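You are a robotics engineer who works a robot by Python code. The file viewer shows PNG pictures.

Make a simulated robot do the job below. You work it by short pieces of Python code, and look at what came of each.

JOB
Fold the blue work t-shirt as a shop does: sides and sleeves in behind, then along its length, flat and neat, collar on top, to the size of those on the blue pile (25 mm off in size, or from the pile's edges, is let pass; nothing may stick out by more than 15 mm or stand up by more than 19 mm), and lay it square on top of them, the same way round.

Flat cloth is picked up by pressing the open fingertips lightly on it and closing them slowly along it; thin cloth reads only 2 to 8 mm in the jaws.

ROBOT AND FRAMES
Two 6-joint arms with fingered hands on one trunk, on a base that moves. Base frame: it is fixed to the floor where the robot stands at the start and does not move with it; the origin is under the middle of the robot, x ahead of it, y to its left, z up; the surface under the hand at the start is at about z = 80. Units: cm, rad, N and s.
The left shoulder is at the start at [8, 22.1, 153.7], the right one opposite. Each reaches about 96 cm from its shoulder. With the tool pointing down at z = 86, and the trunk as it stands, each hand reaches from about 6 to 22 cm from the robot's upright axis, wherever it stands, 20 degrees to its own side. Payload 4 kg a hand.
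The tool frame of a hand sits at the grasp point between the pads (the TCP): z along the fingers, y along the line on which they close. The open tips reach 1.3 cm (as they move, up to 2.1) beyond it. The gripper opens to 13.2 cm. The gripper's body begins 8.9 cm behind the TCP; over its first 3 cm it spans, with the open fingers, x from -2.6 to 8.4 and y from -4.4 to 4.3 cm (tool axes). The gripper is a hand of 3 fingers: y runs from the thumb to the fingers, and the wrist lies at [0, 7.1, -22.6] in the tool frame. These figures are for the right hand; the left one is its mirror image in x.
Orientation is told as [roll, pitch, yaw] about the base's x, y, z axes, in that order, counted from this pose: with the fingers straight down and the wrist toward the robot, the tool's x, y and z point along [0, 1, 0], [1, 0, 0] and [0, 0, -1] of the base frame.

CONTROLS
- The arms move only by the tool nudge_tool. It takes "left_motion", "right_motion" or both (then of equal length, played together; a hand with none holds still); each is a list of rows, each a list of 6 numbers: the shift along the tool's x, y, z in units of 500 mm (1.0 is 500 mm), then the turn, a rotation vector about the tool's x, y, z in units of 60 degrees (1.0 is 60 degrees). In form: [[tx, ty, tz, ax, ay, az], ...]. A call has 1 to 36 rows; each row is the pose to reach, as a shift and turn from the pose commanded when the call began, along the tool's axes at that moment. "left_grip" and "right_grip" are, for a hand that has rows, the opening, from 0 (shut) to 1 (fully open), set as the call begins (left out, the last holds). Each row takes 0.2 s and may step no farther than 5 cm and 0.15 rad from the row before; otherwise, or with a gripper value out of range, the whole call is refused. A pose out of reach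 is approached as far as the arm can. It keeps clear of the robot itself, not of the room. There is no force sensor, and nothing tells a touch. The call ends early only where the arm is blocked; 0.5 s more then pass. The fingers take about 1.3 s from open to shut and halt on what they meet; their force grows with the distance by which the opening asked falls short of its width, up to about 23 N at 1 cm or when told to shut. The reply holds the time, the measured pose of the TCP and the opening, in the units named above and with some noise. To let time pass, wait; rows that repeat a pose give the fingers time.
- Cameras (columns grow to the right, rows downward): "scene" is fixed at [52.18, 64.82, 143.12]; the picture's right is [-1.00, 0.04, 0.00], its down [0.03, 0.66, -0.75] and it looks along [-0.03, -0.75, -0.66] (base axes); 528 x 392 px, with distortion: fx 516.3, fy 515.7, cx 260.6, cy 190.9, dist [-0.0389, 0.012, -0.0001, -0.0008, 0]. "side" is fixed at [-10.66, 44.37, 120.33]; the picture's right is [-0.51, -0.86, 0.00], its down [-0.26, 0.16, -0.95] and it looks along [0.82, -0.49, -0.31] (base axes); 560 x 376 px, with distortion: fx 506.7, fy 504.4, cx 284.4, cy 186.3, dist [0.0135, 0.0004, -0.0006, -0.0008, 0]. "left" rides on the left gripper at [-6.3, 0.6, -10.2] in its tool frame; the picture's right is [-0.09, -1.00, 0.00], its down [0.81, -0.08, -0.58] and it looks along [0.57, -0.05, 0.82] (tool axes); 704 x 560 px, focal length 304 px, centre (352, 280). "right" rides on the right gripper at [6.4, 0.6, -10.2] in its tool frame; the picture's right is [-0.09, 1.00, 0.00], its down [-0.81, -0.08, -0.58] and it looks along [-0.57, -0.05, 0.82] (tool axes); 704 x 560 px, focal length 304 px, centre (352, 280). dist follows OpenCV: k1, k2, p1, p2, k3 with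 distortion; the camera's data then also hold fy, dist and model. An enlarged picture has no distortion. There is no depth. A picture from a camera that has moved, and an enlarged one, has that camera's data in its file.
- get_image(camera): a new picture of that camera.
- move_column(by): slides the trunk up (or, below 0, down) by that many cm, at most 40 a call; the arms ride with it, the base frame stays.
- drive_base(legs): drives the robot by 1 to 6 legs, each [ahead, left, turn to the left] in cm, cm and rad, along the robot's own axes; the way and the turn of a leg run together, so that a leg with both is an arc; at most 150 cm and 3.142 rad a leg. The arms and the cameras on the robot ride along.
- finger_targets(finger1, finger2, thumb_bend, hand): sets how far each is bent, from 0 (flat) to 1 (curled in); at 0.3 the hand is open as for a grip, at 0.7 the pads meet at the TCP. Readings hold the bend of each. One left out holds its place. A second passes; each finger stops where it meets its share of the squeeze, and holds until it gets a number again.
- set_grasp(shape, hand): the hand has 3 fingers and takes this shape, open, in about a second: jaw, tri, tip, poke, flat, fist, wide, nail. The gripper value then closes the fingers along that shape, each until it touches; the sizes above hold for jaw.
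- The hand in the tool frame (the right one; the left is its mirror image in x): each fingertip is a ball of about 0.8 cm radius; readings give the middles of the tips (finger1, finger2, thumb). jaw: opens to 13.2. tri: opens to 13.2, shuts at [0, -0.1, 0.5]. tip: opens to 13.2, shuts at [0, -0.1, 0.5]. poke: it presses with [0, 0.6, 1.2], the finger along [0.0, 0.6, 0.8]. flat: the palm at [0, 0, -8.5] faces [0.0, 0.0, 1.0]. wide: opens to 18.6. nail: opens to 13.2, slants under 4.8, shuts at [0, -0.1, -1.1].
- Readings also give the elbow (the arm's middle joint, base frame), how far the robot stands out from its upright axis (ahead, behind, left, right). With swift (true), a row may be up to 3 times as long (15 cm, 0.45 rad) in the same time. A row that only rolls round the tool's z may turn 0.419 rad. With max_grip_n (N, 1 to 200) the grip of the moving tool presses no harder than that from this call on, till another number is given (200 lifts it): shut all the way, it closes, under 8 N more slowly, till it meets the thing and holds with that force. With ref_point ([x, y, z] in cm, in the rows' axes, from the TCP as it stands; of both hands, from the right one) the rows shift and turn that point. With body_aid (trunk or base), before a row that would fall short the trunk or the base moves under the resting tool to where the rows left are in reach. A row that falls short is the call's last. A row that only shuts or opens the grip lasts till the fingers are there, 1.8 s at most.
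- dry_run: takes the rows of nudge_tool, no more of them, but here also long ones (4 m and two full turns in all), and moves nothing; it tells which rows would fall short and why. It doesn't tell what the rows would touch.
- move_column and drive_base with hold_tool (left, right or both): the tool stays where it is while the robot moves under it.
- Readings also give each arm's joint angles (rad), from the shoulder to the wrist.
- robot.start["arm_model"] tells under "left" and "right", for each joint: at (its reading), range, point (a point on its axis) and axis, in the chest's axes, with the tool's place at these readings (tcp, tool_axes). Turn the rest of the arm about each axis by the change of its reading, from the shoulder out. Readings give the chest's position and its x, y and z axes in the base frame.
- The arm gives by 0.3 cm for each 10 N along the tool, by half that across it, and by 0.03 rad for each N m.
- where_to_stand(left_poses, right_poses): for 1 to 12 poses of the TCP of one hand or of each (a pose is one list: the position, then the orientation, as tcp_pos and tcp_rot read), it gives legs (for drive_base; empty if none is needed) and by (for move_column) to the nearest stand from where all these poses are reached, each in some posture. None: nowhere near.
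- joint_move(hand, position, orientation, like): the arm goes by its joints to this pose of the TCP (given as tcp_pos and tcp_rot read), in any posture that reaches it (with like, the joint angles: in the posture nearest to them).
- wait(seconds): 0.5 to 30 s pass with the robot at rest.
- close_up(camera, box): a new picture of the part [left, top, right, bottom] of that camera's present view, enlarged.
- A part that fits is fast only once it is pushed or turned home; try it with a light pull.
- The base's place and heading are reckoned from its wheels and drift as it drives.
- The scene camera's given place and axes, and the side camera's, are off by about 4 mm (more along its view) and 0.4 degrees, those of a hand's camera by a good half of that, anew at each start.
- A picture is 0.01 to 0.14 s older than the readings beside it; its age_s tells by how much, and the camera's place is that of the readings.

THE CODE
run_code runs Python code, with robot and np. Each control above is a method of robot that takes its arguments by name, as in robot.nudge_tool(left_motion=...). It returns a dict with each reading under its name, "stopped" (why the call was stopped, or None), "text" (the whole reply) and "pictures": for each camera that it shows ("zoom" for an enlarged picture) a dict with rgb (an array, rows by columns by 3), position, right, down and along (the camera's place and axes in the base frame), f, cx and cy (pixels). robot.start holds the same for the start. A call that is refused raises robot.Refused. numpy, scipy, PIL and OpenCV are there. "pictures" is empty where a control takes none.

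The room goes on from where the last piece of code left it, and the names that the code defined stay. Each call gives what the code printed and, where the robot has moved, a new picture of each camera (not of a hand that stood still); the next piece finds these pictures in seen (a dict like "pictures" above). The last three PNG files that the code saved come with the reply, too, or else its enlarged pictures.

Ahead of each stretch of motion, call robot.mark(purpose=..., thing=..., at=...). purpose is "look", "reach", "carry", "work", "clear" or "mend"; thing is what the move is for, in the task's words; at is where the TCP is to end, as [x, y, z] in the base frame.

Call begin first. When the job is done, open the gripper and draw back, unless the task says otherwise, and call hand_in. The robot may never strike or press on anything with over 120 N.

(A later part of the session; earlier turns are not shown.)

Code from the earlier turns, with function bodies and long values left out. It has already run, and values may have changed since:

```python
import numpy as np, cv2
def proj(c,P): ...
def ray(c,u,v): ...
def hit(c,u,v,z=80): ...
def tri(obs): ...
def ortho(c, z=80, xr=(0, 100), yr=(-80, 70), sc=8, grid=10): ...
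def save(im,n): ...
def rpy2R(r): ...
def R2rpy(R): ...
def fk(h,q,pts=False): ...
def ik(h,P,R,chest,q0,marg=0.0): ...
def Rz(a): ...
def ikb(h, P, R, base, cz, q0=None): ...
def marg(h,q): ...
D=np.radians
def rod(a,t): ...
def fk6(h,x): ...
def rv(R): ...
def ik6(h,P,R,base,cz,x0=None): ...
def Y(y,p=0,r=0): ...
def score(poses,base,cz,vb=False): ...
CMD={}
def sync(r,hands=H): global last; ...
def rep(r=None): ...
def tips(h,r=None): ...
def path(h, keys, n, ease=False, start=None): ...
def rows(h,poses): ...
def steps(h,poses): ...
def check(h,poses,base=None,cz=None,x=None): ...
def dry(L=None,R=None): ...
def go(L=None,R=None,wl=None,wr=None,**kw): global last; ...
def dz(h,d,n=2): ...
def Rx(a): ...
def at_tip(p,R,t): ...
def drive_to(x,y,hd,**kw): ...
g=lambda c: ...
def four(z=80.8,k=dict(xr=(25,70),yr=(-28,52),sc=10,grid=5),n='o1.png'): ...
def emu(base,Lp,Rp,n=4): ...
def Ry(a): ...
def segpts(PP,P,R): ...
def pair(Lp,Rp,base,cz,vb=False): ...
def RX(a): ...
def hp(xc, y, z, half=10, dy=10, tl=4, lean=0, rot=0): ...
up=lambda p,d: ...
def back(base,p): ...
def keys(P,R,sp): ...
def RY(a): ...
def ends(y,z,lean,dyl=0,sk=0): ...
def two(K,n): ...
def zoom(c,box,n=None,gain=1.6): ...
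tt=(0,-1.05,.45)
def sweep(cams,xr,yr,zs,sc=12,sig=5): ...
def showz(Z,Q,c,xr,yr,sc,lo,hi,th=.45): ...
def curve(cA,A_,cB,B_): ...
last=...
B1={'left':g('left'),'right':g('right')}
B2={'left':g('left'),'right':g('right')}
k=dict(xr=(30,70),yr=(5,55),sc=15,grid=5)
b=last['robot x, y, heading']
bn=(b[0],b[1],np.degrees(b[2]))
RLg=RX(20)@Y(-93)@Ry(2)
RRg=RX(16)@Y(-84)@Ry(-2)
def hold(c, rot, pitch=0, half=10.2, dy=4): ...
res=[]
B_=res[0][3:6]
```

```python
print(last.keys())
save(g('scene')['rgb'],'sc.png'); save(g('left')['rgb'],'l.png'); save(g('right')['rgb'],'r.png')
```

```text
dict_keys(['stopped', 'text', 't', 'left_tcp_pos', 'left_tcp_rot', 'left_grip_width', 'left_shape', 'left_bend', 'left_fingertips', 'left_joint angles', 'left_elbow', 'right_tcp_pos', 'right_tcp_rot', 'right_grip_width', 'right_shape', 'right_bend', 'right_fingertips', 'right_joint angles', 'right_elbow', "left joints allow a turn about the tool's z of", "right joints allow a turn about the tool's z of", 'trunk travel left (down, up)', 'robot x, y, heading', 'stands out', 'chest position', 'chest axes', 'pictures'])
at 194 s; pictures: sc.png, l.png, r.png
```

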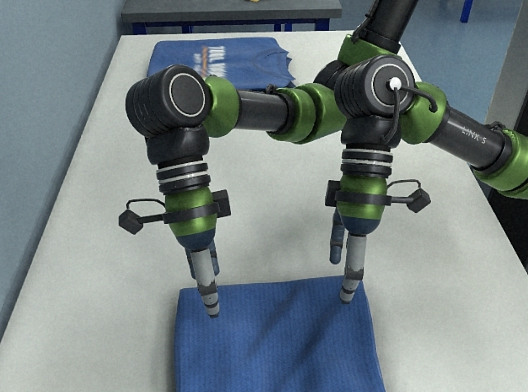

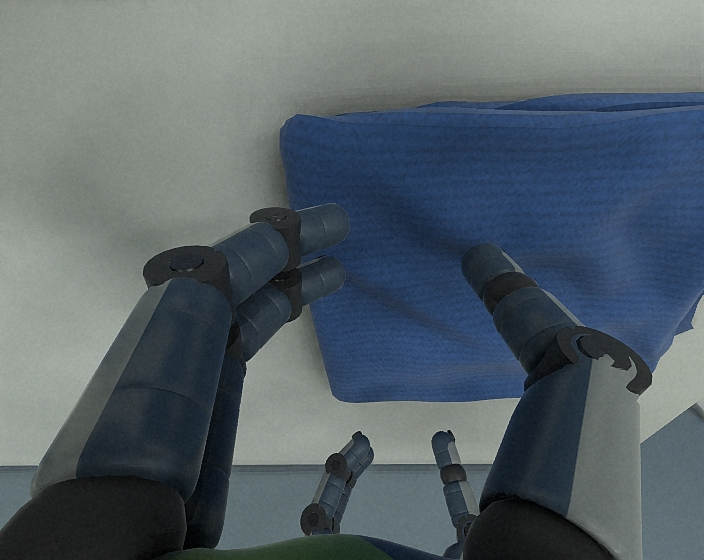

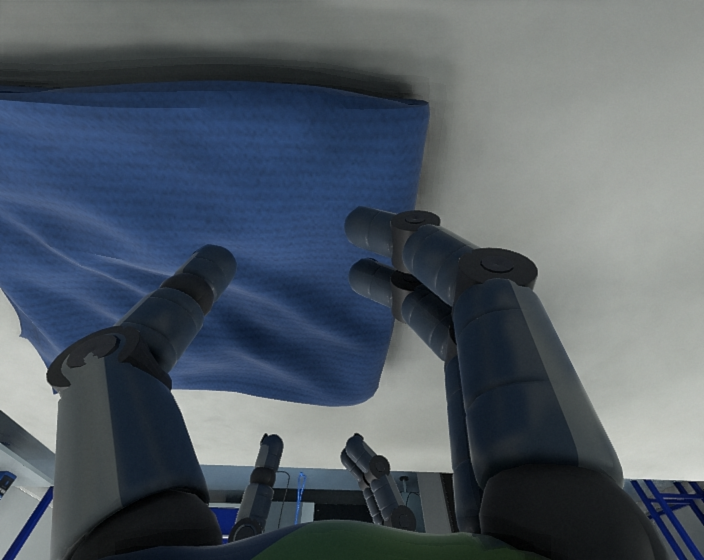

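```python
rep()
RLg=RX(20)@Y(-93)@Ry(2); RRg=RX(16)@Y(-84)@Ry(-2)
print(tt)
Lg=(at_tip((40.3,17.5,82.6),RLg,tt),RLg); Rg=(at_tip((60.7,18.5,82.4),RRg,tt),RRg)
print(Lg[0],Rg[0])
for b in [(1.5,-21,30),(1.5,-21,35),(2,-24,30),(2,-24,35),(2,-26,35),(3,-22,32),(2,-18,33),(4,-24,35),(4,-26,38)]:
    print(b,np.round(pair(Lg,Rg,b,134),2),np.round(pair(CMD['left'],CMD['right'],b,134),2))
```

```text
t 193.6 stopped None base [1.37, -7.33, 0.762] chest [1.24, -7.55, 134.1]
left [40.57, 16.94, 89.94] [  3.9   0.1 -97.7] cmd [40.5 17.  90. ] w 4.95 tips [[-1.13, 0.8, 0.52], [1.23, 0.76, 0.45], [0.07, -5.61, 0.35]] q [-0.84  0.3   1.77 -0.73 -1.87 -1.9 ]
right [59.56, 17.98, 89.94] [ -4.    0.  -80.2] cmd [59.5 18.  90. ] w 4.95 tips [[1.2, 0.8, 0.53], [-1.25, 0.77, 0.46], [-0.01, -5.48, 0.43]] q [ 0.13  0.38  1.66  0.65 -1.7   2.25]
(0, -1.05, 0.45)
[40.23 16.36 82.66] [60.83 17.37 82.54]
(1.5, -21, 30) [ 0.38 14.6 ] [ 0.26 17.55]
(1.5, -21, 35) [ 0.39 14.34] [ 0.27 17.59]
(2, -24, 30) [ 0.44 15.6 ] [ 0.3  18.06]
(2, -24, 35) [ 0.45 15.29] [ 0.31 18.06]
(2, -26, 35) [ 0.49 15.88] [ 0.33 18.32]
(3, -22, 32) [ 0.4  15.05] [ 0.27 17.99]
(2, -18, 33) [ 0.32 13.68] [ 0.22 17.28]
(4, -24, 35) [ 0.44 15.68] [ 0.3  18.46]
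(4, -26, 38) [ 0.49 16.08] [ 0.34 18.71]
at 194 s; pictures: none, as the robot has not moved
```

```python
print(last['stands out'],last['trunk travel left (down, up)'])
for b in [(2,-26,35),(2,-24,33),(2,-26,30),(3,-26,25)]:
    print(b)
    for cz,z,y in [(134,90,19),(134,98,22),(134,102,24),(154,118,22),(154,121,24),(154,121,28),(154,121,15)]:
        print('  ',cz,z,y,[np.round(pair(*hold((50.5,y,z),0,p),b,cz),2).tolist() for p in (10,20,30)])
```

```text
[68.0, 29.0, 32.0, 34.0] [-59.3, 24.7]
(2, -26, 35)
   134 90 19 [[0.35, 16.48], [0.41, 15.95], [0.46, 15.4]]
   134 98 22 [[0.25, 17.12], [0.34, 16.7], [0.43, 16.2]]
   134 102 24 [[0.21, 17.46], [0.32, 17.12], [0.42, 16.69]]
   154 118 22 [[0.25, 17.12], [0.34, 16.7], [0.43, 16.2]]
   154 121 24 [[0.23, 17.41], [0.33, 17.05], [0.43, 16.62]]
   154 121 28 [[0.28, 17.69], [0.39, 17.35], [0.5, 16.98]]
   154 121 15 [[0.1, 16.89], [0.19, 16.39], [0.28, 15.77]]
(2, -24, 33)
   134 90 19 [[0.32, 16.21], [0.37, 15.65], [0.41, 15.08]]
   134 98 22 [[0.22, 16.91], [0.31, 16.47], [0.39, 15.95]]
   134 102 24 [[0.17, 17.28], [0.28, 16.92], [0.38, 16.47]]
   154 118 22 [[0.22, 16.91], [0.31, 16.47], [0.39, 15.95]]
   154 121 24 [[0.19, 17.22], [0.29, 16.85], [0.39, 16.39]]
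   154 121 28 [[0.25, 17.49], [0.36, 17.15], [0.46, 16.75]]
   154 121 15 [[0.06, 16.69], [0.15, 16.18], [0.24, 15.52]]
(2, -26, 30)
   134 90 19 [[0.34, 16.47], [0.4, 15.95], [0.45, 15.44]]
   134 98 22 [[0.24, 16.99], [0.33, 16.58], [0.42, 16.12]]
   134 102 24 [[0.19, 17.29], [0.3, 16.95], [0.41, 16.55]]
   154 118 22 [[0.24, 16.99], [0.33, 16.58], [0.42, 16.12]]
   154 121 24 [[0.21, 17.25], [0.32, 16.9], [0.42, 16.49]]
   154 121 28 [[-5.16, 18.16], [0.38, 17.25], [0.49, 16.88]]
   154 121 15 [[0.08, 16.69], [0.18, 16.23], [0.26, 15.64]]
(3, -26, 25)
   134 90 19 [[0.33, 16.65], [0.4, 16.12], [0.45, 15.64]]
   134 98 22 [[0.22, 17.06], [0.32, 16.65], [0.42, 16.21]]
   134 102 24 [[0.17, 17.32], [0.29, 16.98], [0.41, 16.6]]
   154 118 22 [[0.22, 17.06], [0.32, 16.65], [0.42, 16.21]]
   154 121 24 [[0.19, 17.3], [0.31, 16.94], [0.42, 16.55]]
   154 121 28 [[-5.07, 17.93], [0.19, 17.38], [0.43, 16.98]]
   154 121 15 [[0.06, 16.69], [0.16, 16.25], [0.25, 15.7]]
at 194 s; pictures: none, as the robot has not moved
```

```python
robot.mark(purpose="reach",thing="fold edge of the blue work t-shirt",at=[40.3,16.4,82.7])
r=drive_to(2,-25,35,hold_tool='both');rep()
four(z=81.5,k=dict(xr=(30,70),yr=(0,54),sc=12,grid=5))
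```

```text
t 197.8 stopped None base [1.3, -25.54, 0.611] chest [1.96, -25.19, 134.1]
left [40.49, 16.94, 89.9] [  3.9  -0.1 -97.8] cmd [40.49 16.94 89.9 ] w 4.95 tips [[-1.13, 0.8, 0.52], [1.23, 0.76, 0.45], [0.07, -5.61, 0.35]] q [-0.32  0.24  1.86 -0.6  -1.68 -2.17]
right [59.48, 18.04, 89.86] [ -3.8  -0.1 -79.9] cmd [59.48 18.04 89.86] w 4.95 tips [[1.2, 0.8, 0.53], [-1.25, 0.77, 0.46], [-0.01, -5.48, 0.43]] q [-0.27  0.84  0.87  0.57 -1.29  2.26]
at 198 s; pictures: scene, side, o1.png
```

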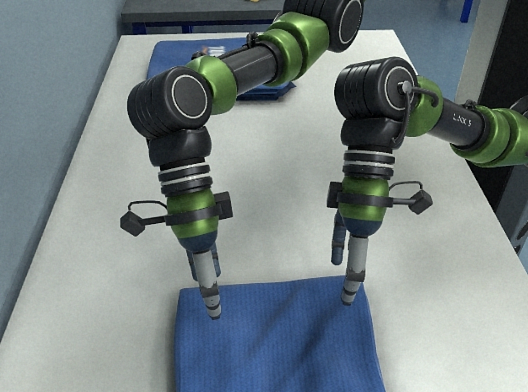

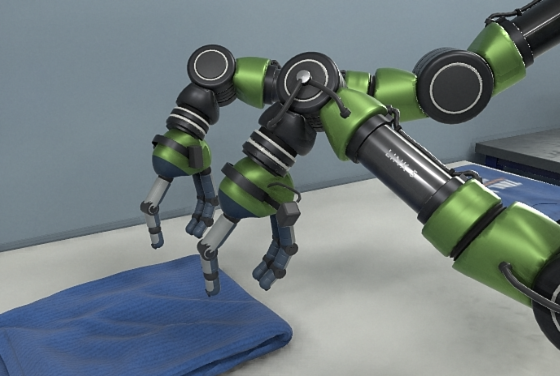

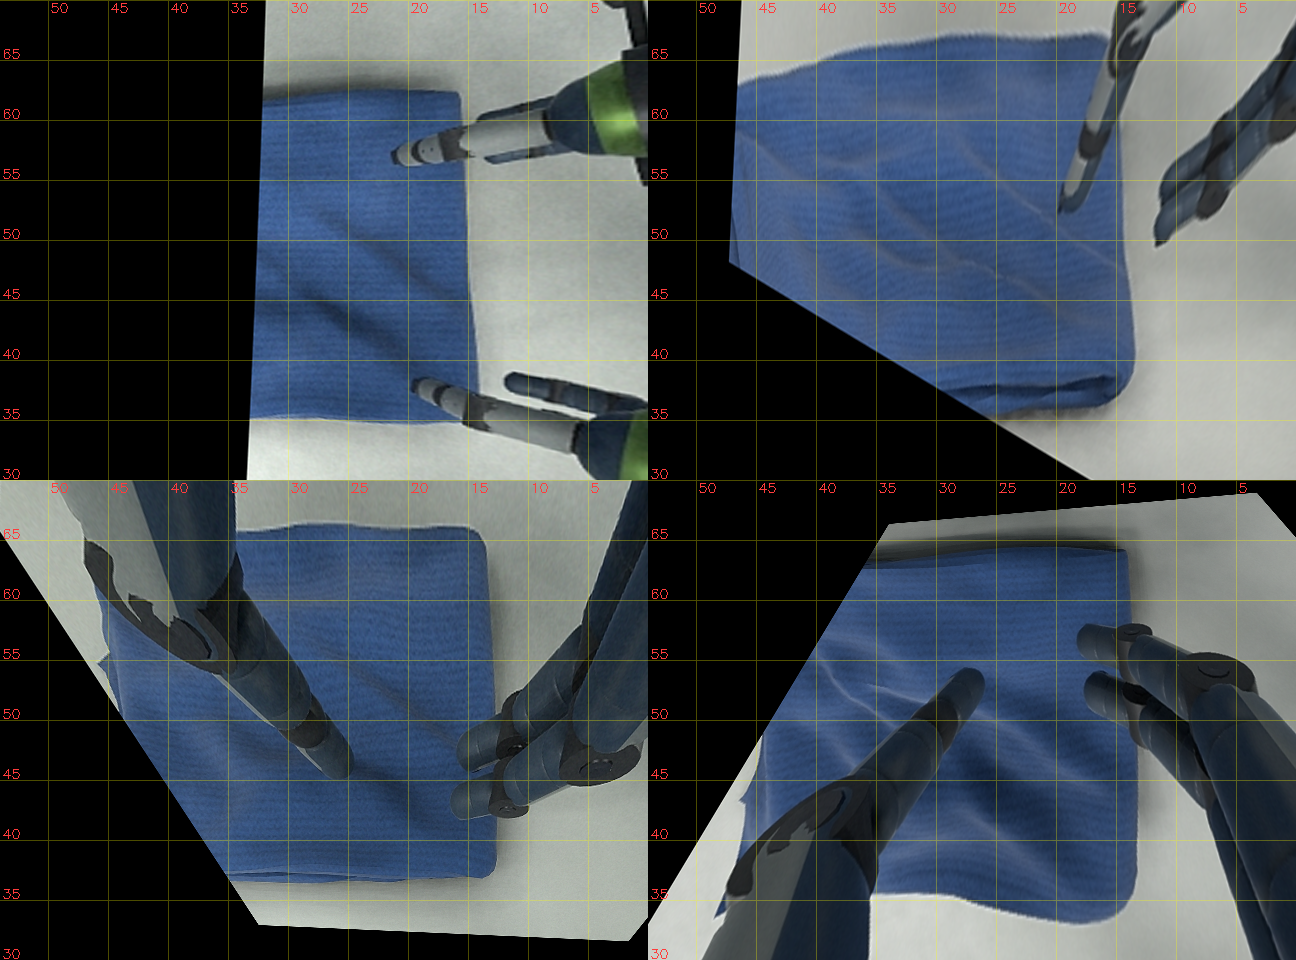

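```python
cl,cr=g('left'),g('right')
k=dict(xr=(32,68),yr=(8,26),sc=28,grid=2)
save(np.hstack([ortho(cl,z=81.2,**k),ortho(cr,z=81.0,**k)]),'o1.png')
zs=zoom('side',[200,240,330,376],'z.png')
print(cl['position'],cr['position'])
```

```text
[33.48 17.32 99.57] [66.47 18.79 99.52]
at 198 s; pictures: o1.png, z.png
```

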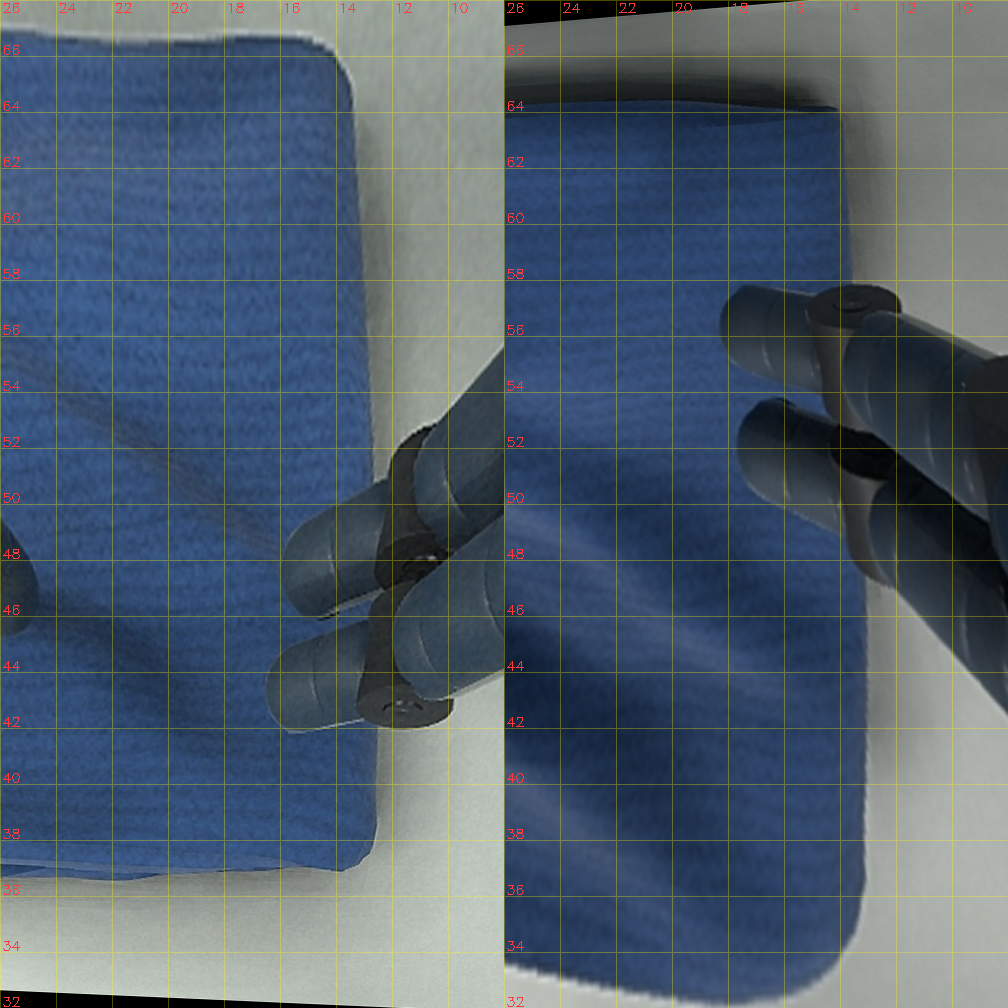

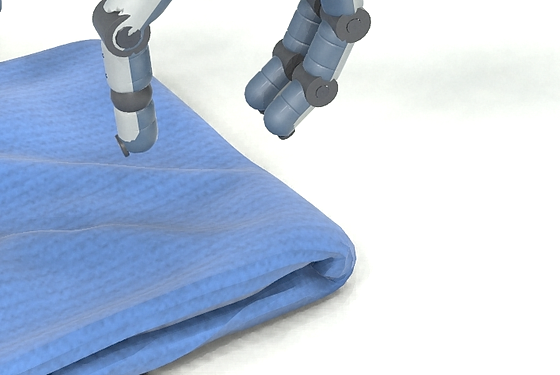

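```python
robot.mark(purpose="reach",thing="fold edge of the blue work t-shirt",at=[40.2,16.4,82.7])
def P_(pl,pr): return ((at_tip(pl,RLg,tt),RLg),(at_tip(pr,RRg,tt),RRg))
K=[(.5,P_((40.3,15.4,86.0),(60.7,17.3,85.8))),(.75,P_((40.3,15.6,83.4),(60.7,17.5,83.2))),(1,P_((40.3,17.3,82.75),(60.7,18.3,82.5)))]
L,R=two(K,12)
b=list(last['chest position'][:2])+[last['robot x, y, heading'][2]]
check('left',L,b);check('right',R,b)
d=dry(L,R);print(d['text'])
if 'short' not in d['text'] or 'no row' in d['text'].lower():
    last=robot.finger_targets(finger1=.5,finger2=.5,thumb_bend=.69,hand='left')
    last=robot.finger_targets(finger1=.485,finger2=.485,thumb_bend=.69,hand='right')
    go(L,R);rep();print(tips('left').round(2),tips('right').round(2))
    zoom('side',[180,220,330,376],'z.png')
```

```text
left steps (np.float64(1.01), np.float64(0.097)) err 0.01 margin 0.35 elbow z 98 wrist x 39
right steps (np.float64(1.0), np.float64(0.079)) err 0.01 margin 0.64 elbow z 105 wrist x 62
every row is in reach
left fingertips at the last pose, as now bent (base frame): [[39.0, 15.6, 82.1], [41.4, 15.5, 82.1], [40.5, 21.5, 84.4]]
right fingertips at the last pose, as now bent (base frame): [[62.0, 16.6, 82.0], [59.7, 16.4, 82.0], [60.2, 22.5, 83.8]]
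t 203.6 stopped None base [1.3, -25.53, 0.611] chest [1.89, -25.31, 134.1]
left [40.26, 16.11, 82.84] [  1.2  20.  -93.1] cmd [40.23 16.16 82.81] w 3.76 tips [[-1.25, 3.99, 0.56], [1.15, 4.11, 0.52], [0.04, -1.15, 0.42]] q [-0.51  0.15  1.65 -1.02 -1.54 -1.83]
right [60.74, 17.11, 82.69] [ -0.4  15.7 -83.8] cmd [60.83 17.17 82.64] w 4.16 tips [[1.26, 4.37, 0.51], [-1.15, 4.39, 0.47], [0.02, -1.11, 0.38]] q [-0.2   0.64  0.94  0.84 -1.02  2.02]
[[38.83 12.63 80.92]
 [41.22 12.36 80.97]
 [40.38 17.33 82.84]] [[62.43 13.2  81.01]
 [60.03 12.91 81.06]
 [60.63 18.28 82.62]]
at 204 s; pictures: scene, right, left, side, z.png
```

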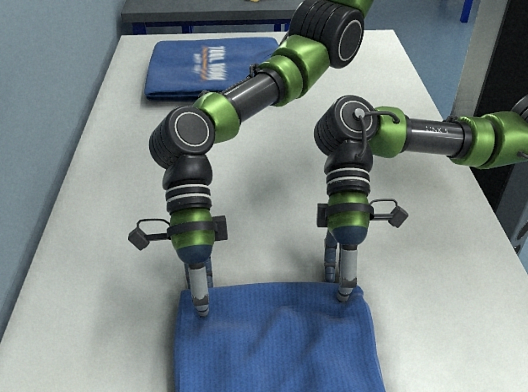

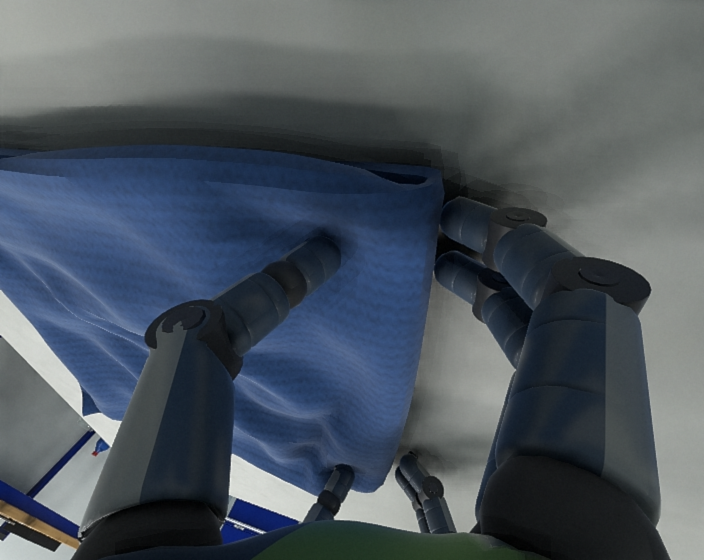

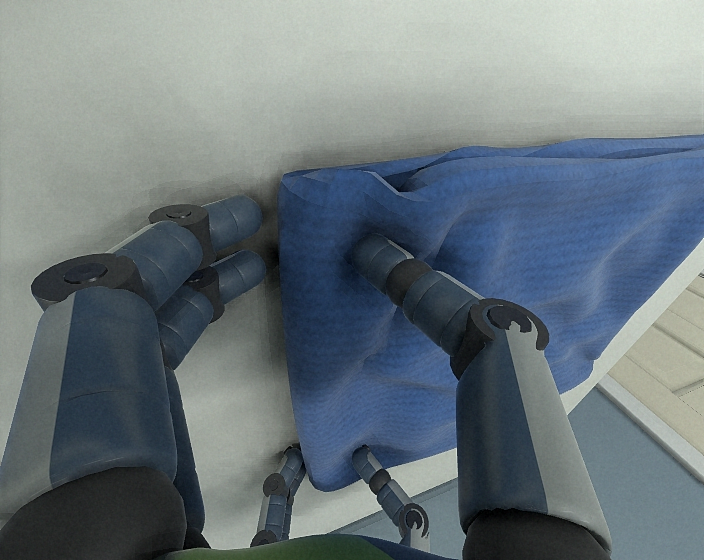

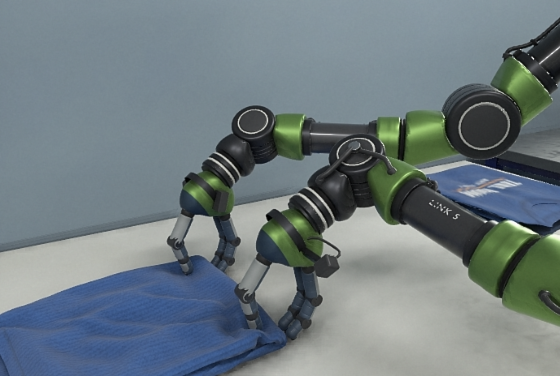

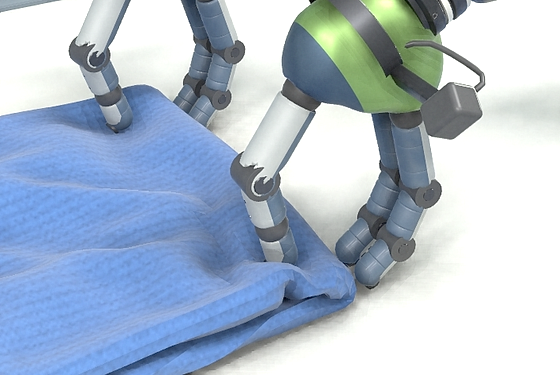

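```python
robot.mark(purpose="reach",thing="fold edge of the blue work t-shirt",at=[40.2,16.2,82.3])
last=robot.finger_targets(finger1=.58,finger2=.58,hand='left')
last=robot.finger_targets(finger1=.56,finger2=.56,hand='right')
print(tips('left').round(2),tips('right').round(2))
tl,tr=tips('left'),tips('right')
dl=max(80.92-tl[:2,2].min(),-.55);dr=max(80.92-tr[:2,2].min(),-.5);print(dl,dr)
go(dz('left',dl,2),dz('right',dr,2));rep();print(tips('left').round(2),tips('right').round(2))
zoom('side',[220,270,330,360],'z.png');zoom('left',[200,130,460,330],'zl.png');zoom('right',[280,130,540,330],'zr.png')
```

```text
[[38.9  13.65 81.24]
 [41.25 13.37 81.37]
 [40.33 17.33 82.88]] [[62.23 14.61 81.43]
 [59.94 14.04 81.27]
 [60.64 18.3  82.6 ]]
-0.3248083061100715 -0.3542094530518227
t 206.6 stopped None base [1.3, -25.53, 0.611] chest [1.89, -25.3, 134.1]
left [40.24, 16.13, 82.55] [  1.2  20.1 -93.1] cmd [40.23 16.16 82.49] w 2.66 tips [[-1.19, 2.94, 0.64], [1.18, 3.04, 0.52], [0.04, -1.15, 0.42]] q [-0.51  0.15  1.64 -1.02 -1.53 -1.83]
right [60.84, 17.08, 82.35] [ -0.5  15.8 -83.8] cmd [60.83 17.17 82.29] w 2.64 tips [[1.17, 2.92, 0.4], [-1.16, 3.1, 0.53], [0.02, -1.11, 0.38]] q [-0.19  0.64  0.92  0.85 -1.01  2.01]
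[[38.93 13.67 80.91]
 [41.28 13.39 81.04]
 [40.36 17.35 82.55]] [[62.29 14.52 81.16]
 [59.99 14.13 81.01]
 [60.73 18.25 82.29]]
at 207 s; pictures: scene, right, left, side, z.png, zl.png, zr.png
```

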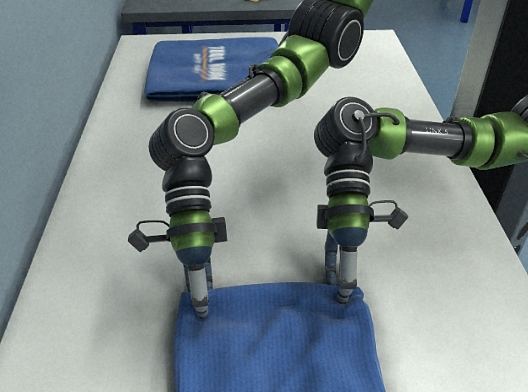

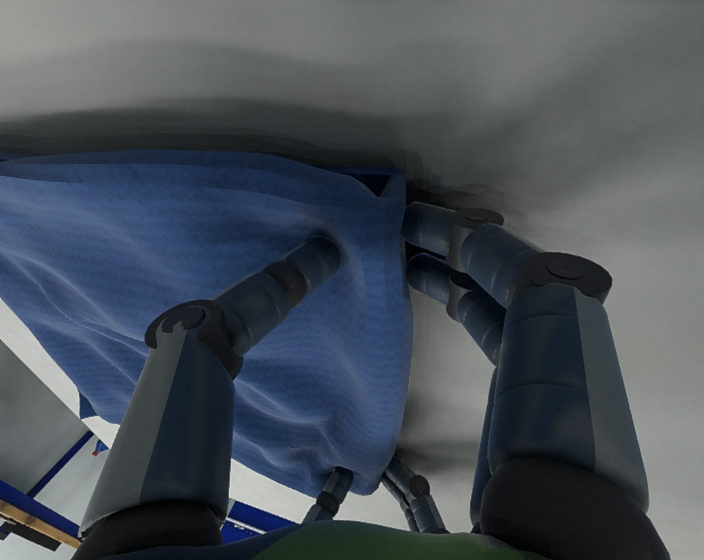

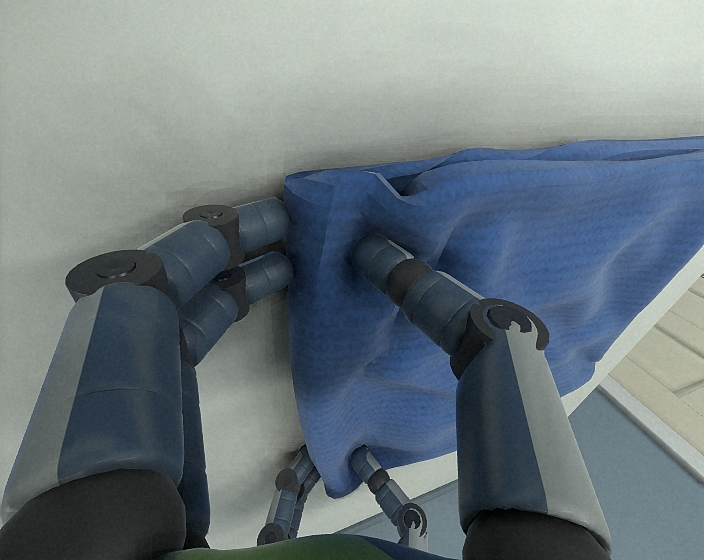

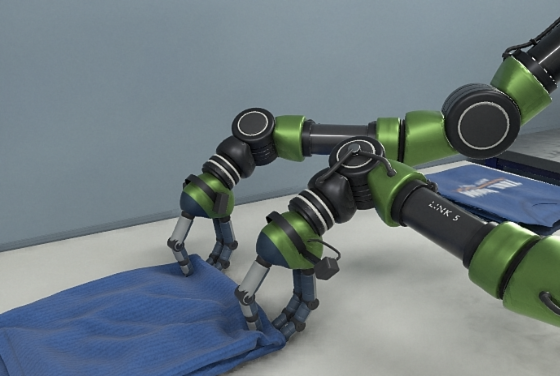

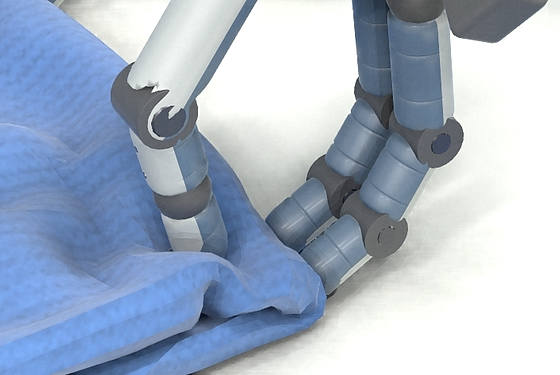

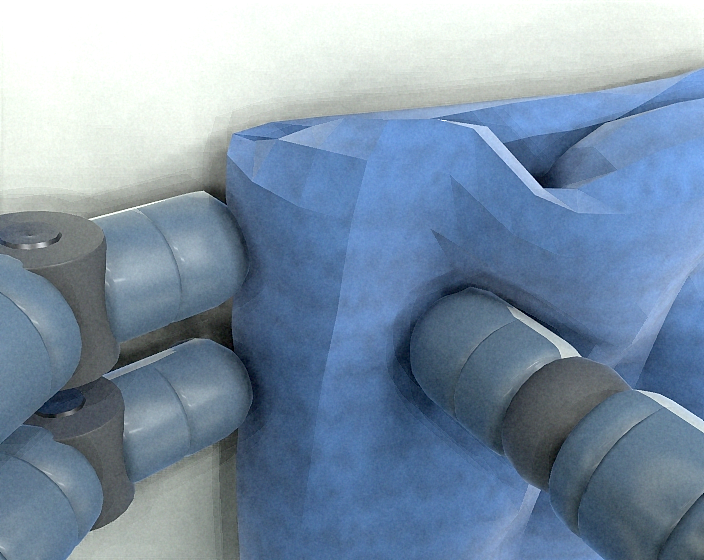

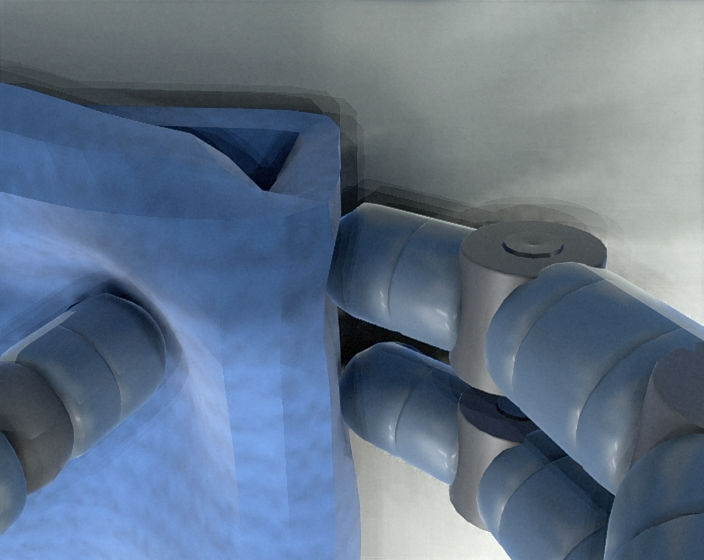

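```python
last=robot.finger_targets(finger1=.72,finger2=.72,hand='left')
last=robot.finger_targets(finger1=.72,finger2=.72,hand='right')
rep();print(last['left_bend'],last['right_bend']);print(tips('left').round(2),tips('right').round(2))
zoom('side',[220,270,330,360],'z.png');zoom('left',[200,130,460,330],'zl.png');zoom('right',[250,130,510,330],'zr.png')
```

```text
t 208.5 stopped None base [1.3, -25.53, 0.611] chest [1.88, -25.32, 134.11]
left [40.22, 16.13, 82.56] [  1.2  20.1 -93.1] cmd [40.23 16.16 82.49] w 0.95 tips [[-1.21, 0.87, 0.41], [1.22, 0.77, 0.41], [-0.04, -1.43, 0.52]] q [-0.51  0.15  1.64 -1.02 -1.53 -1.83]
right [60.85, 17.07, 82.41] [ -0.4  15.8 -83.9] cmd [60.83 17.17 82.29] w 1.14 tips [[1.16, 1.04, 0.53], [-1.23, 0.99, 0.56], [-0.03, -1.41, 0.41]] q [-0.19  0.64  0.92  0.85 -1.01  2.01]
[0.7, 0.7, 0.68] [0.69, 0.69, 0.68]
[[38.98 15.53 81.85]
 [41.41 15.47 81.93]
 [40.27 17.65 82.56]] [[62.09 16.34 81.61]
 [59.71 16.14 81.61]
 [60.66 18.53 82.4 ]]
at 209 s; pictures: scene, right, left, side, z.png, zl.png, zr.png
```

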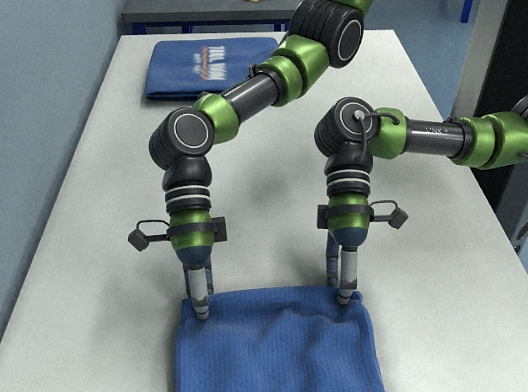

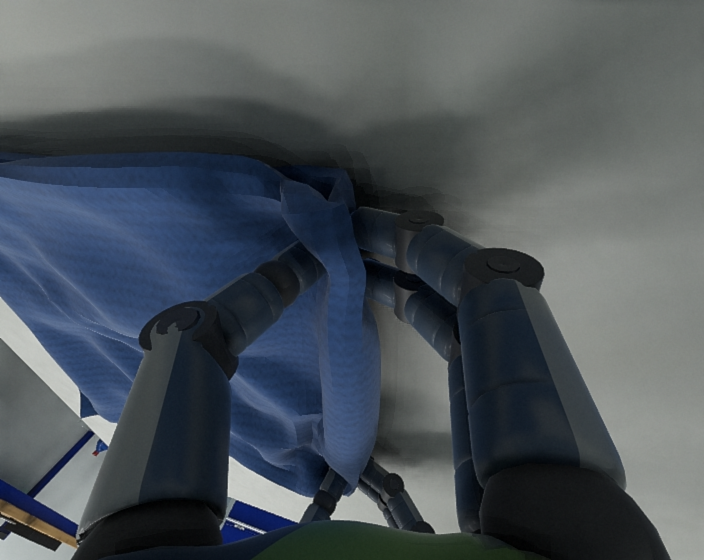

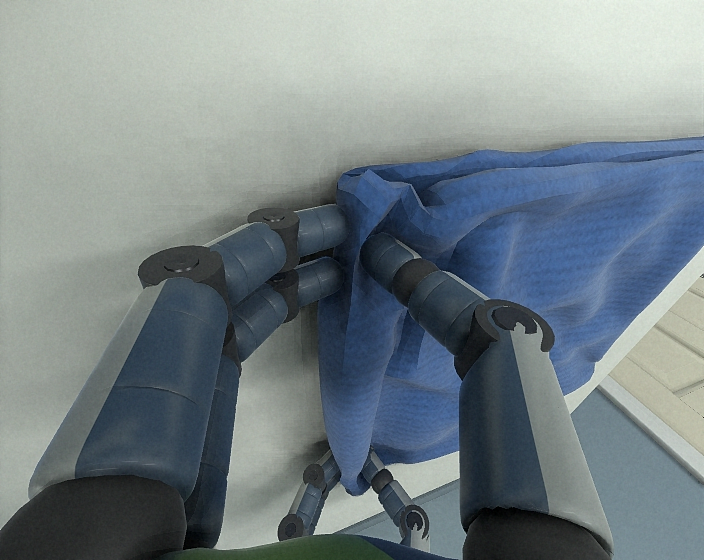

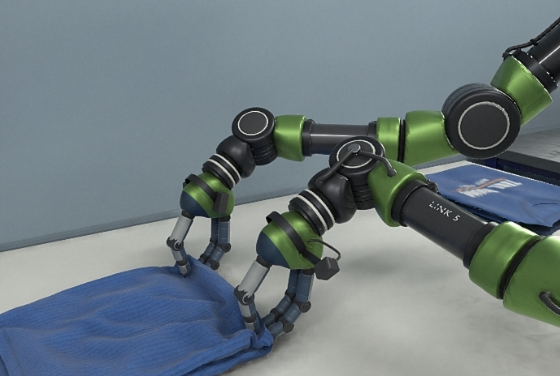

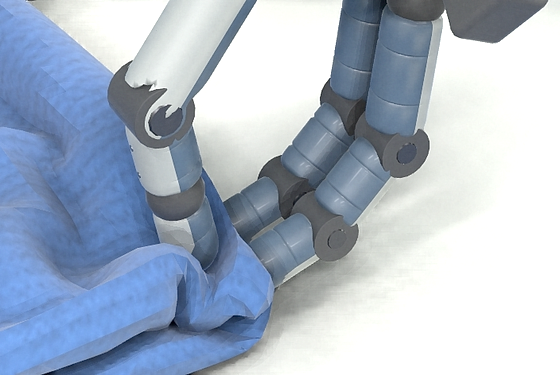

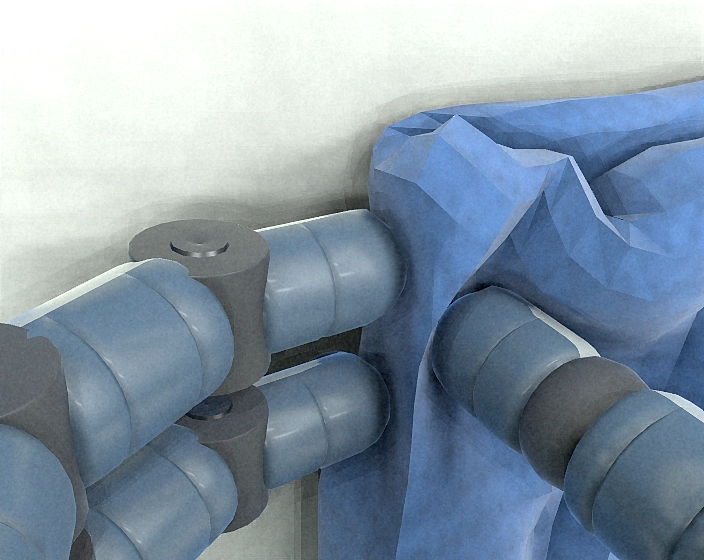

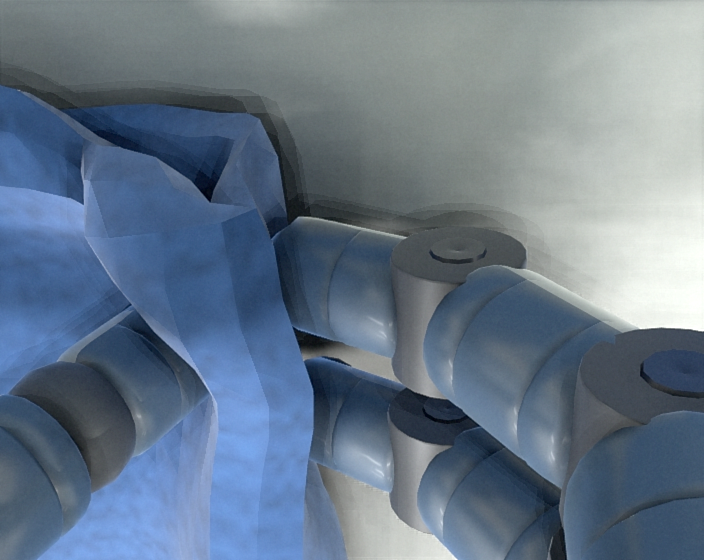

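```python
a=zoom('right',[290,420,410,516],'a.png');b_=zoom('left',[290,415,410,511],'b.png');c=zoom('scene',[165,270,385,335],'c.png')
```

```text
at 209 s; pictures: a.png, b.png, c.png
```

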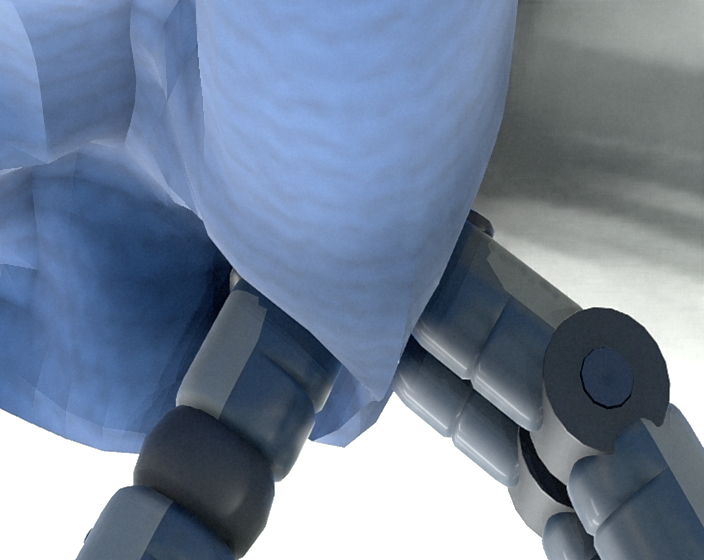

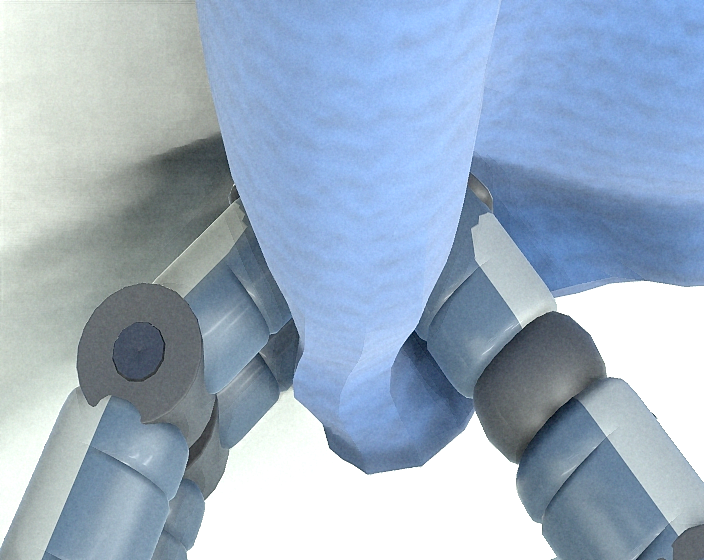

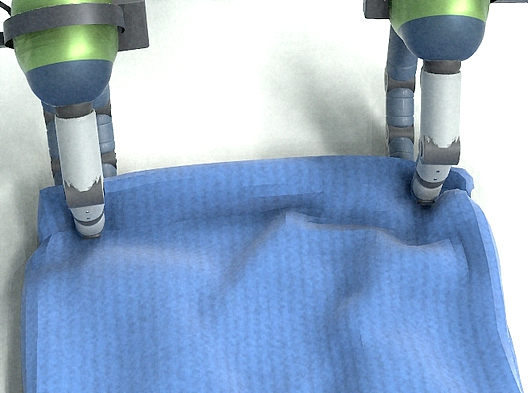

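```python
robot.mark(purpose="carry",thing="blue work t-shirt",at=[40.2,20,92])
def HP(c,rot,pitch,half=10.35,dy=3.5): return hold(c,rot,pitch,half,dy)
K=[(.4,((CMD['left'][0]+[0,.5,2.6],RLg),(CMD['right'][0]+[0,.3,2.7],RRg))),(1,HP((50.55,20,92),1,20))]
L,R=two(K,8);L=[CMD['left']]*2+L;R=[CMD['right']]*2+R
print(steps('left',L),steps('right',R));d=dry(L,R);print(d['text'][:60])
go(L,R,0,0,max_grip_n=14);rep()
zoom('side',[130,190,350,376],'z.png')
```

```text
(np.float64(1.97), np.float64(0.013)) (np.float64(1.94), np.float64(0.027))
every row is in reach
left fingertips at the last pose, as n
t 211.3 stopped None base [1.3, -25.53, 0.611] chest [1.92, -25.24, 134.1]
left [40.13, 19.81, 92.05] [ -1.4  20.2 -92.9] cmd [40.2  19.82 92.  ] w 0.0 tips [[-1.23, 0.49, 0.61], [1.19, 0.59, 0.57], [-0.04, -1.43, 0.52]] q [-0.43  0.25  1.8  -1.02 -1.64 -2.11]
right [60.86, 20.13, 92.02] [  1.3  19.9 -85.2] cmd [60.9  20.18 92.  ] w 0.26 tips [[1.17, 0.96, 0.52], [-1.19, 0.79, 0.58], [0.01, -1.26, 0.5]] q [-0.22  0.66  1.14  0.78 -1.08  2.2 ]
at 211 s; pictures: scene, right, left, side, z.png
```

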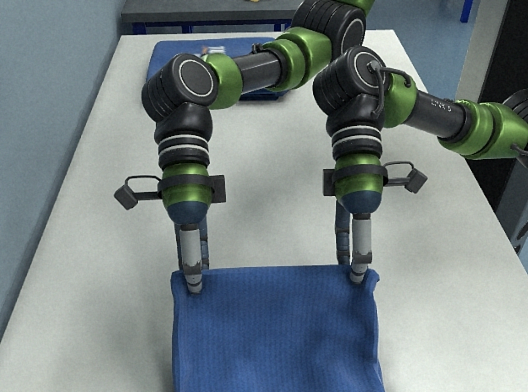

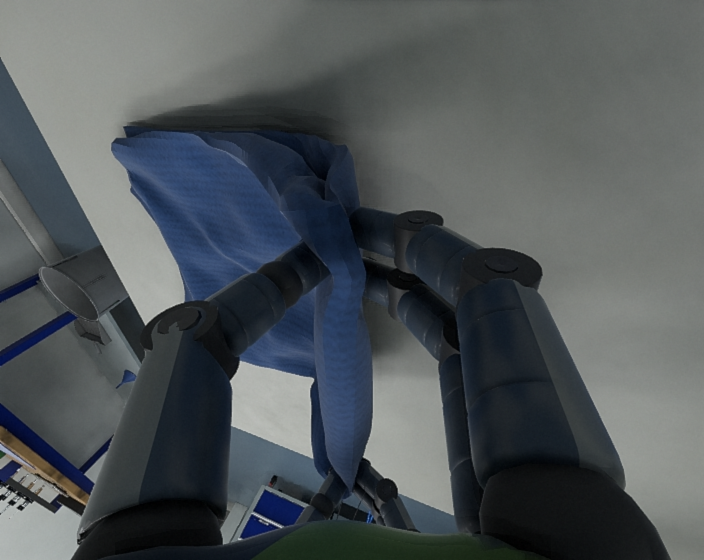

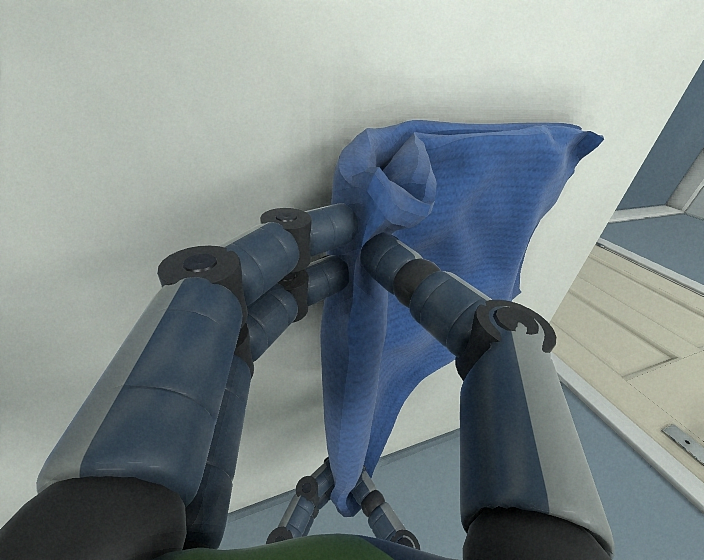

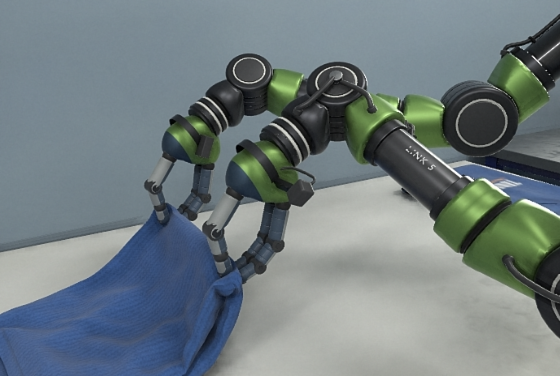

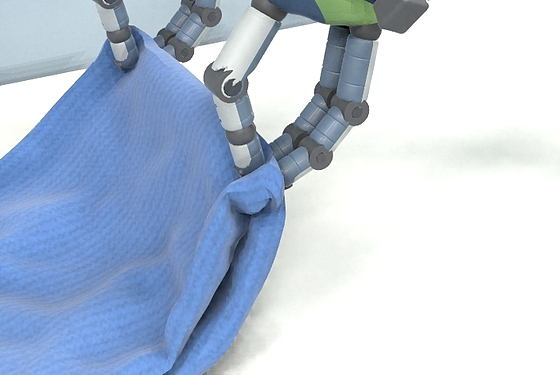

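```python
robot.mark(purpose="carry",thing="blue work t-shirt",at=[40.2,26,113])
L,R=two([(1,HP((50.55,26,101),1,20))],6)
print(steps('left',L),steps('right',R));d=dry(L,R);print(d['text'][:60])
assert d['text'].startswith('every')
go(L,R)
sync(robot.move_column(by=12));rep()
```

```text
(np.float64(1.8), np.float64(0.0)) (np.float64(1.8), np.float64(0.0))
every row is in reach
left fingertips at the last pose, as n
t 215.2 stopped None base [1.3, -25.53, 0.611] chest [1.94, -25.19, 146.13]
left [40.12, 25.83, 112.98] [ -1.3  20.2 -92.9] cmd [ 40.12  25.83 112.98] w 0.0 tips [[-1.23, 0.49, 0.61], [1.19, 0.59, 0.57], [-0.04, -1.43, 0.52]] q [-0.31  0.39  1.88 -0.97 -1.67 -2.35]
right [60.82, 26.14, 112.91] [  1.3  19.9 -85.2] cmd [ 60.82  26.14 112.91] w 0.26 tips [[1.17, 0.96, 0.52], [-1.19, 0.79, 0.58], [0.01, -1.26, 0.5]] q [-0.28  0.87  1.03  0.71 -1.1   2.32]
at 215 s; pictures: scene, right, left, side
```

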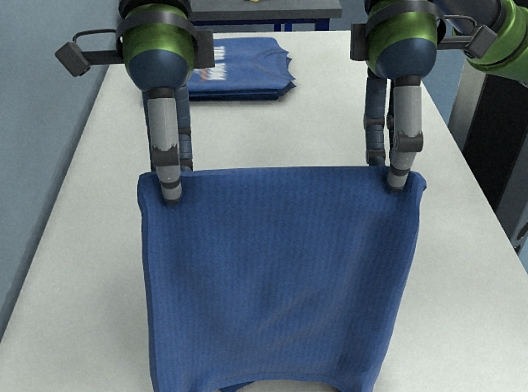

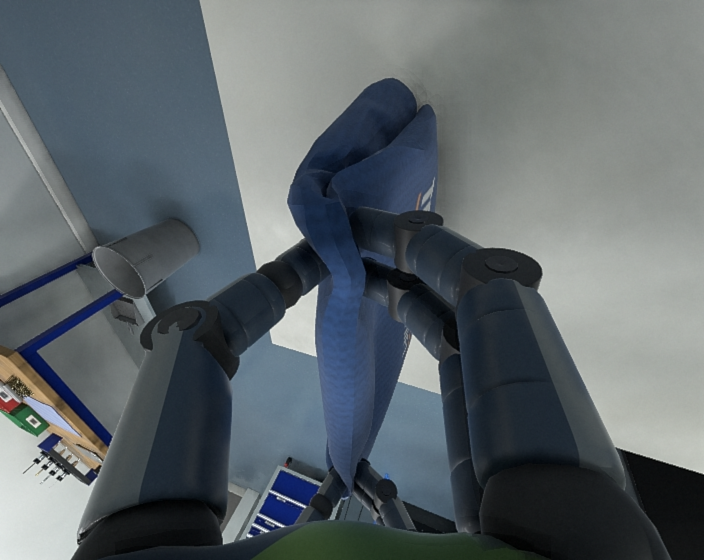

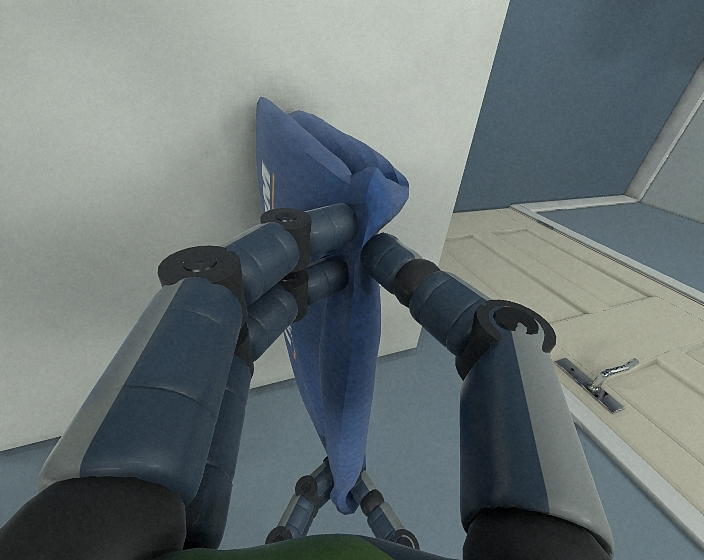

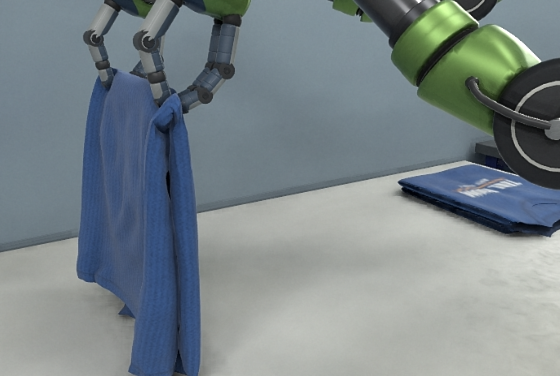

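```python
robot.mark(purpose="carry",thing="blue work t-shirt",at=[40.1,25.8,121])
sync(robot.move_column(by=8));rep()
zoom('side',[40,180,240,376],'a.png');zoom('scene',[110,250,440,392],'b.png')
```

```text
t 216.8 stopped None base [1.3, -25.53, 0.611] chest [1.96, -25.17, 154.06]
left [40.11, 25.81, 120.96] [ -1.4  20.2 -92.9] cmd [ 40.11  25.81 120.96] w 0.0 tips [[-1.23, 0.49, 0.61], [1.19, 0.59, 0.57], [-0.04, -1.43, 0.52]] q [-0.31  0.39  1.88 -0.97 -1.67 -2.35]
right [60.82, 26.17, 120.93] [  1.3  19.9 -85.2] cmd [ 60.82  26.17 120.93] w 0.26 tips [[1.17, 0.96, 0.52], [-1.19, 0.79, 0.58], [0.01, -1.26, 0.5]] q [-0.28  0.87  1.03  0.71 -1.1   2.32]
at 217 s; pictures: scene, right, left, side, a.png, b.png
```

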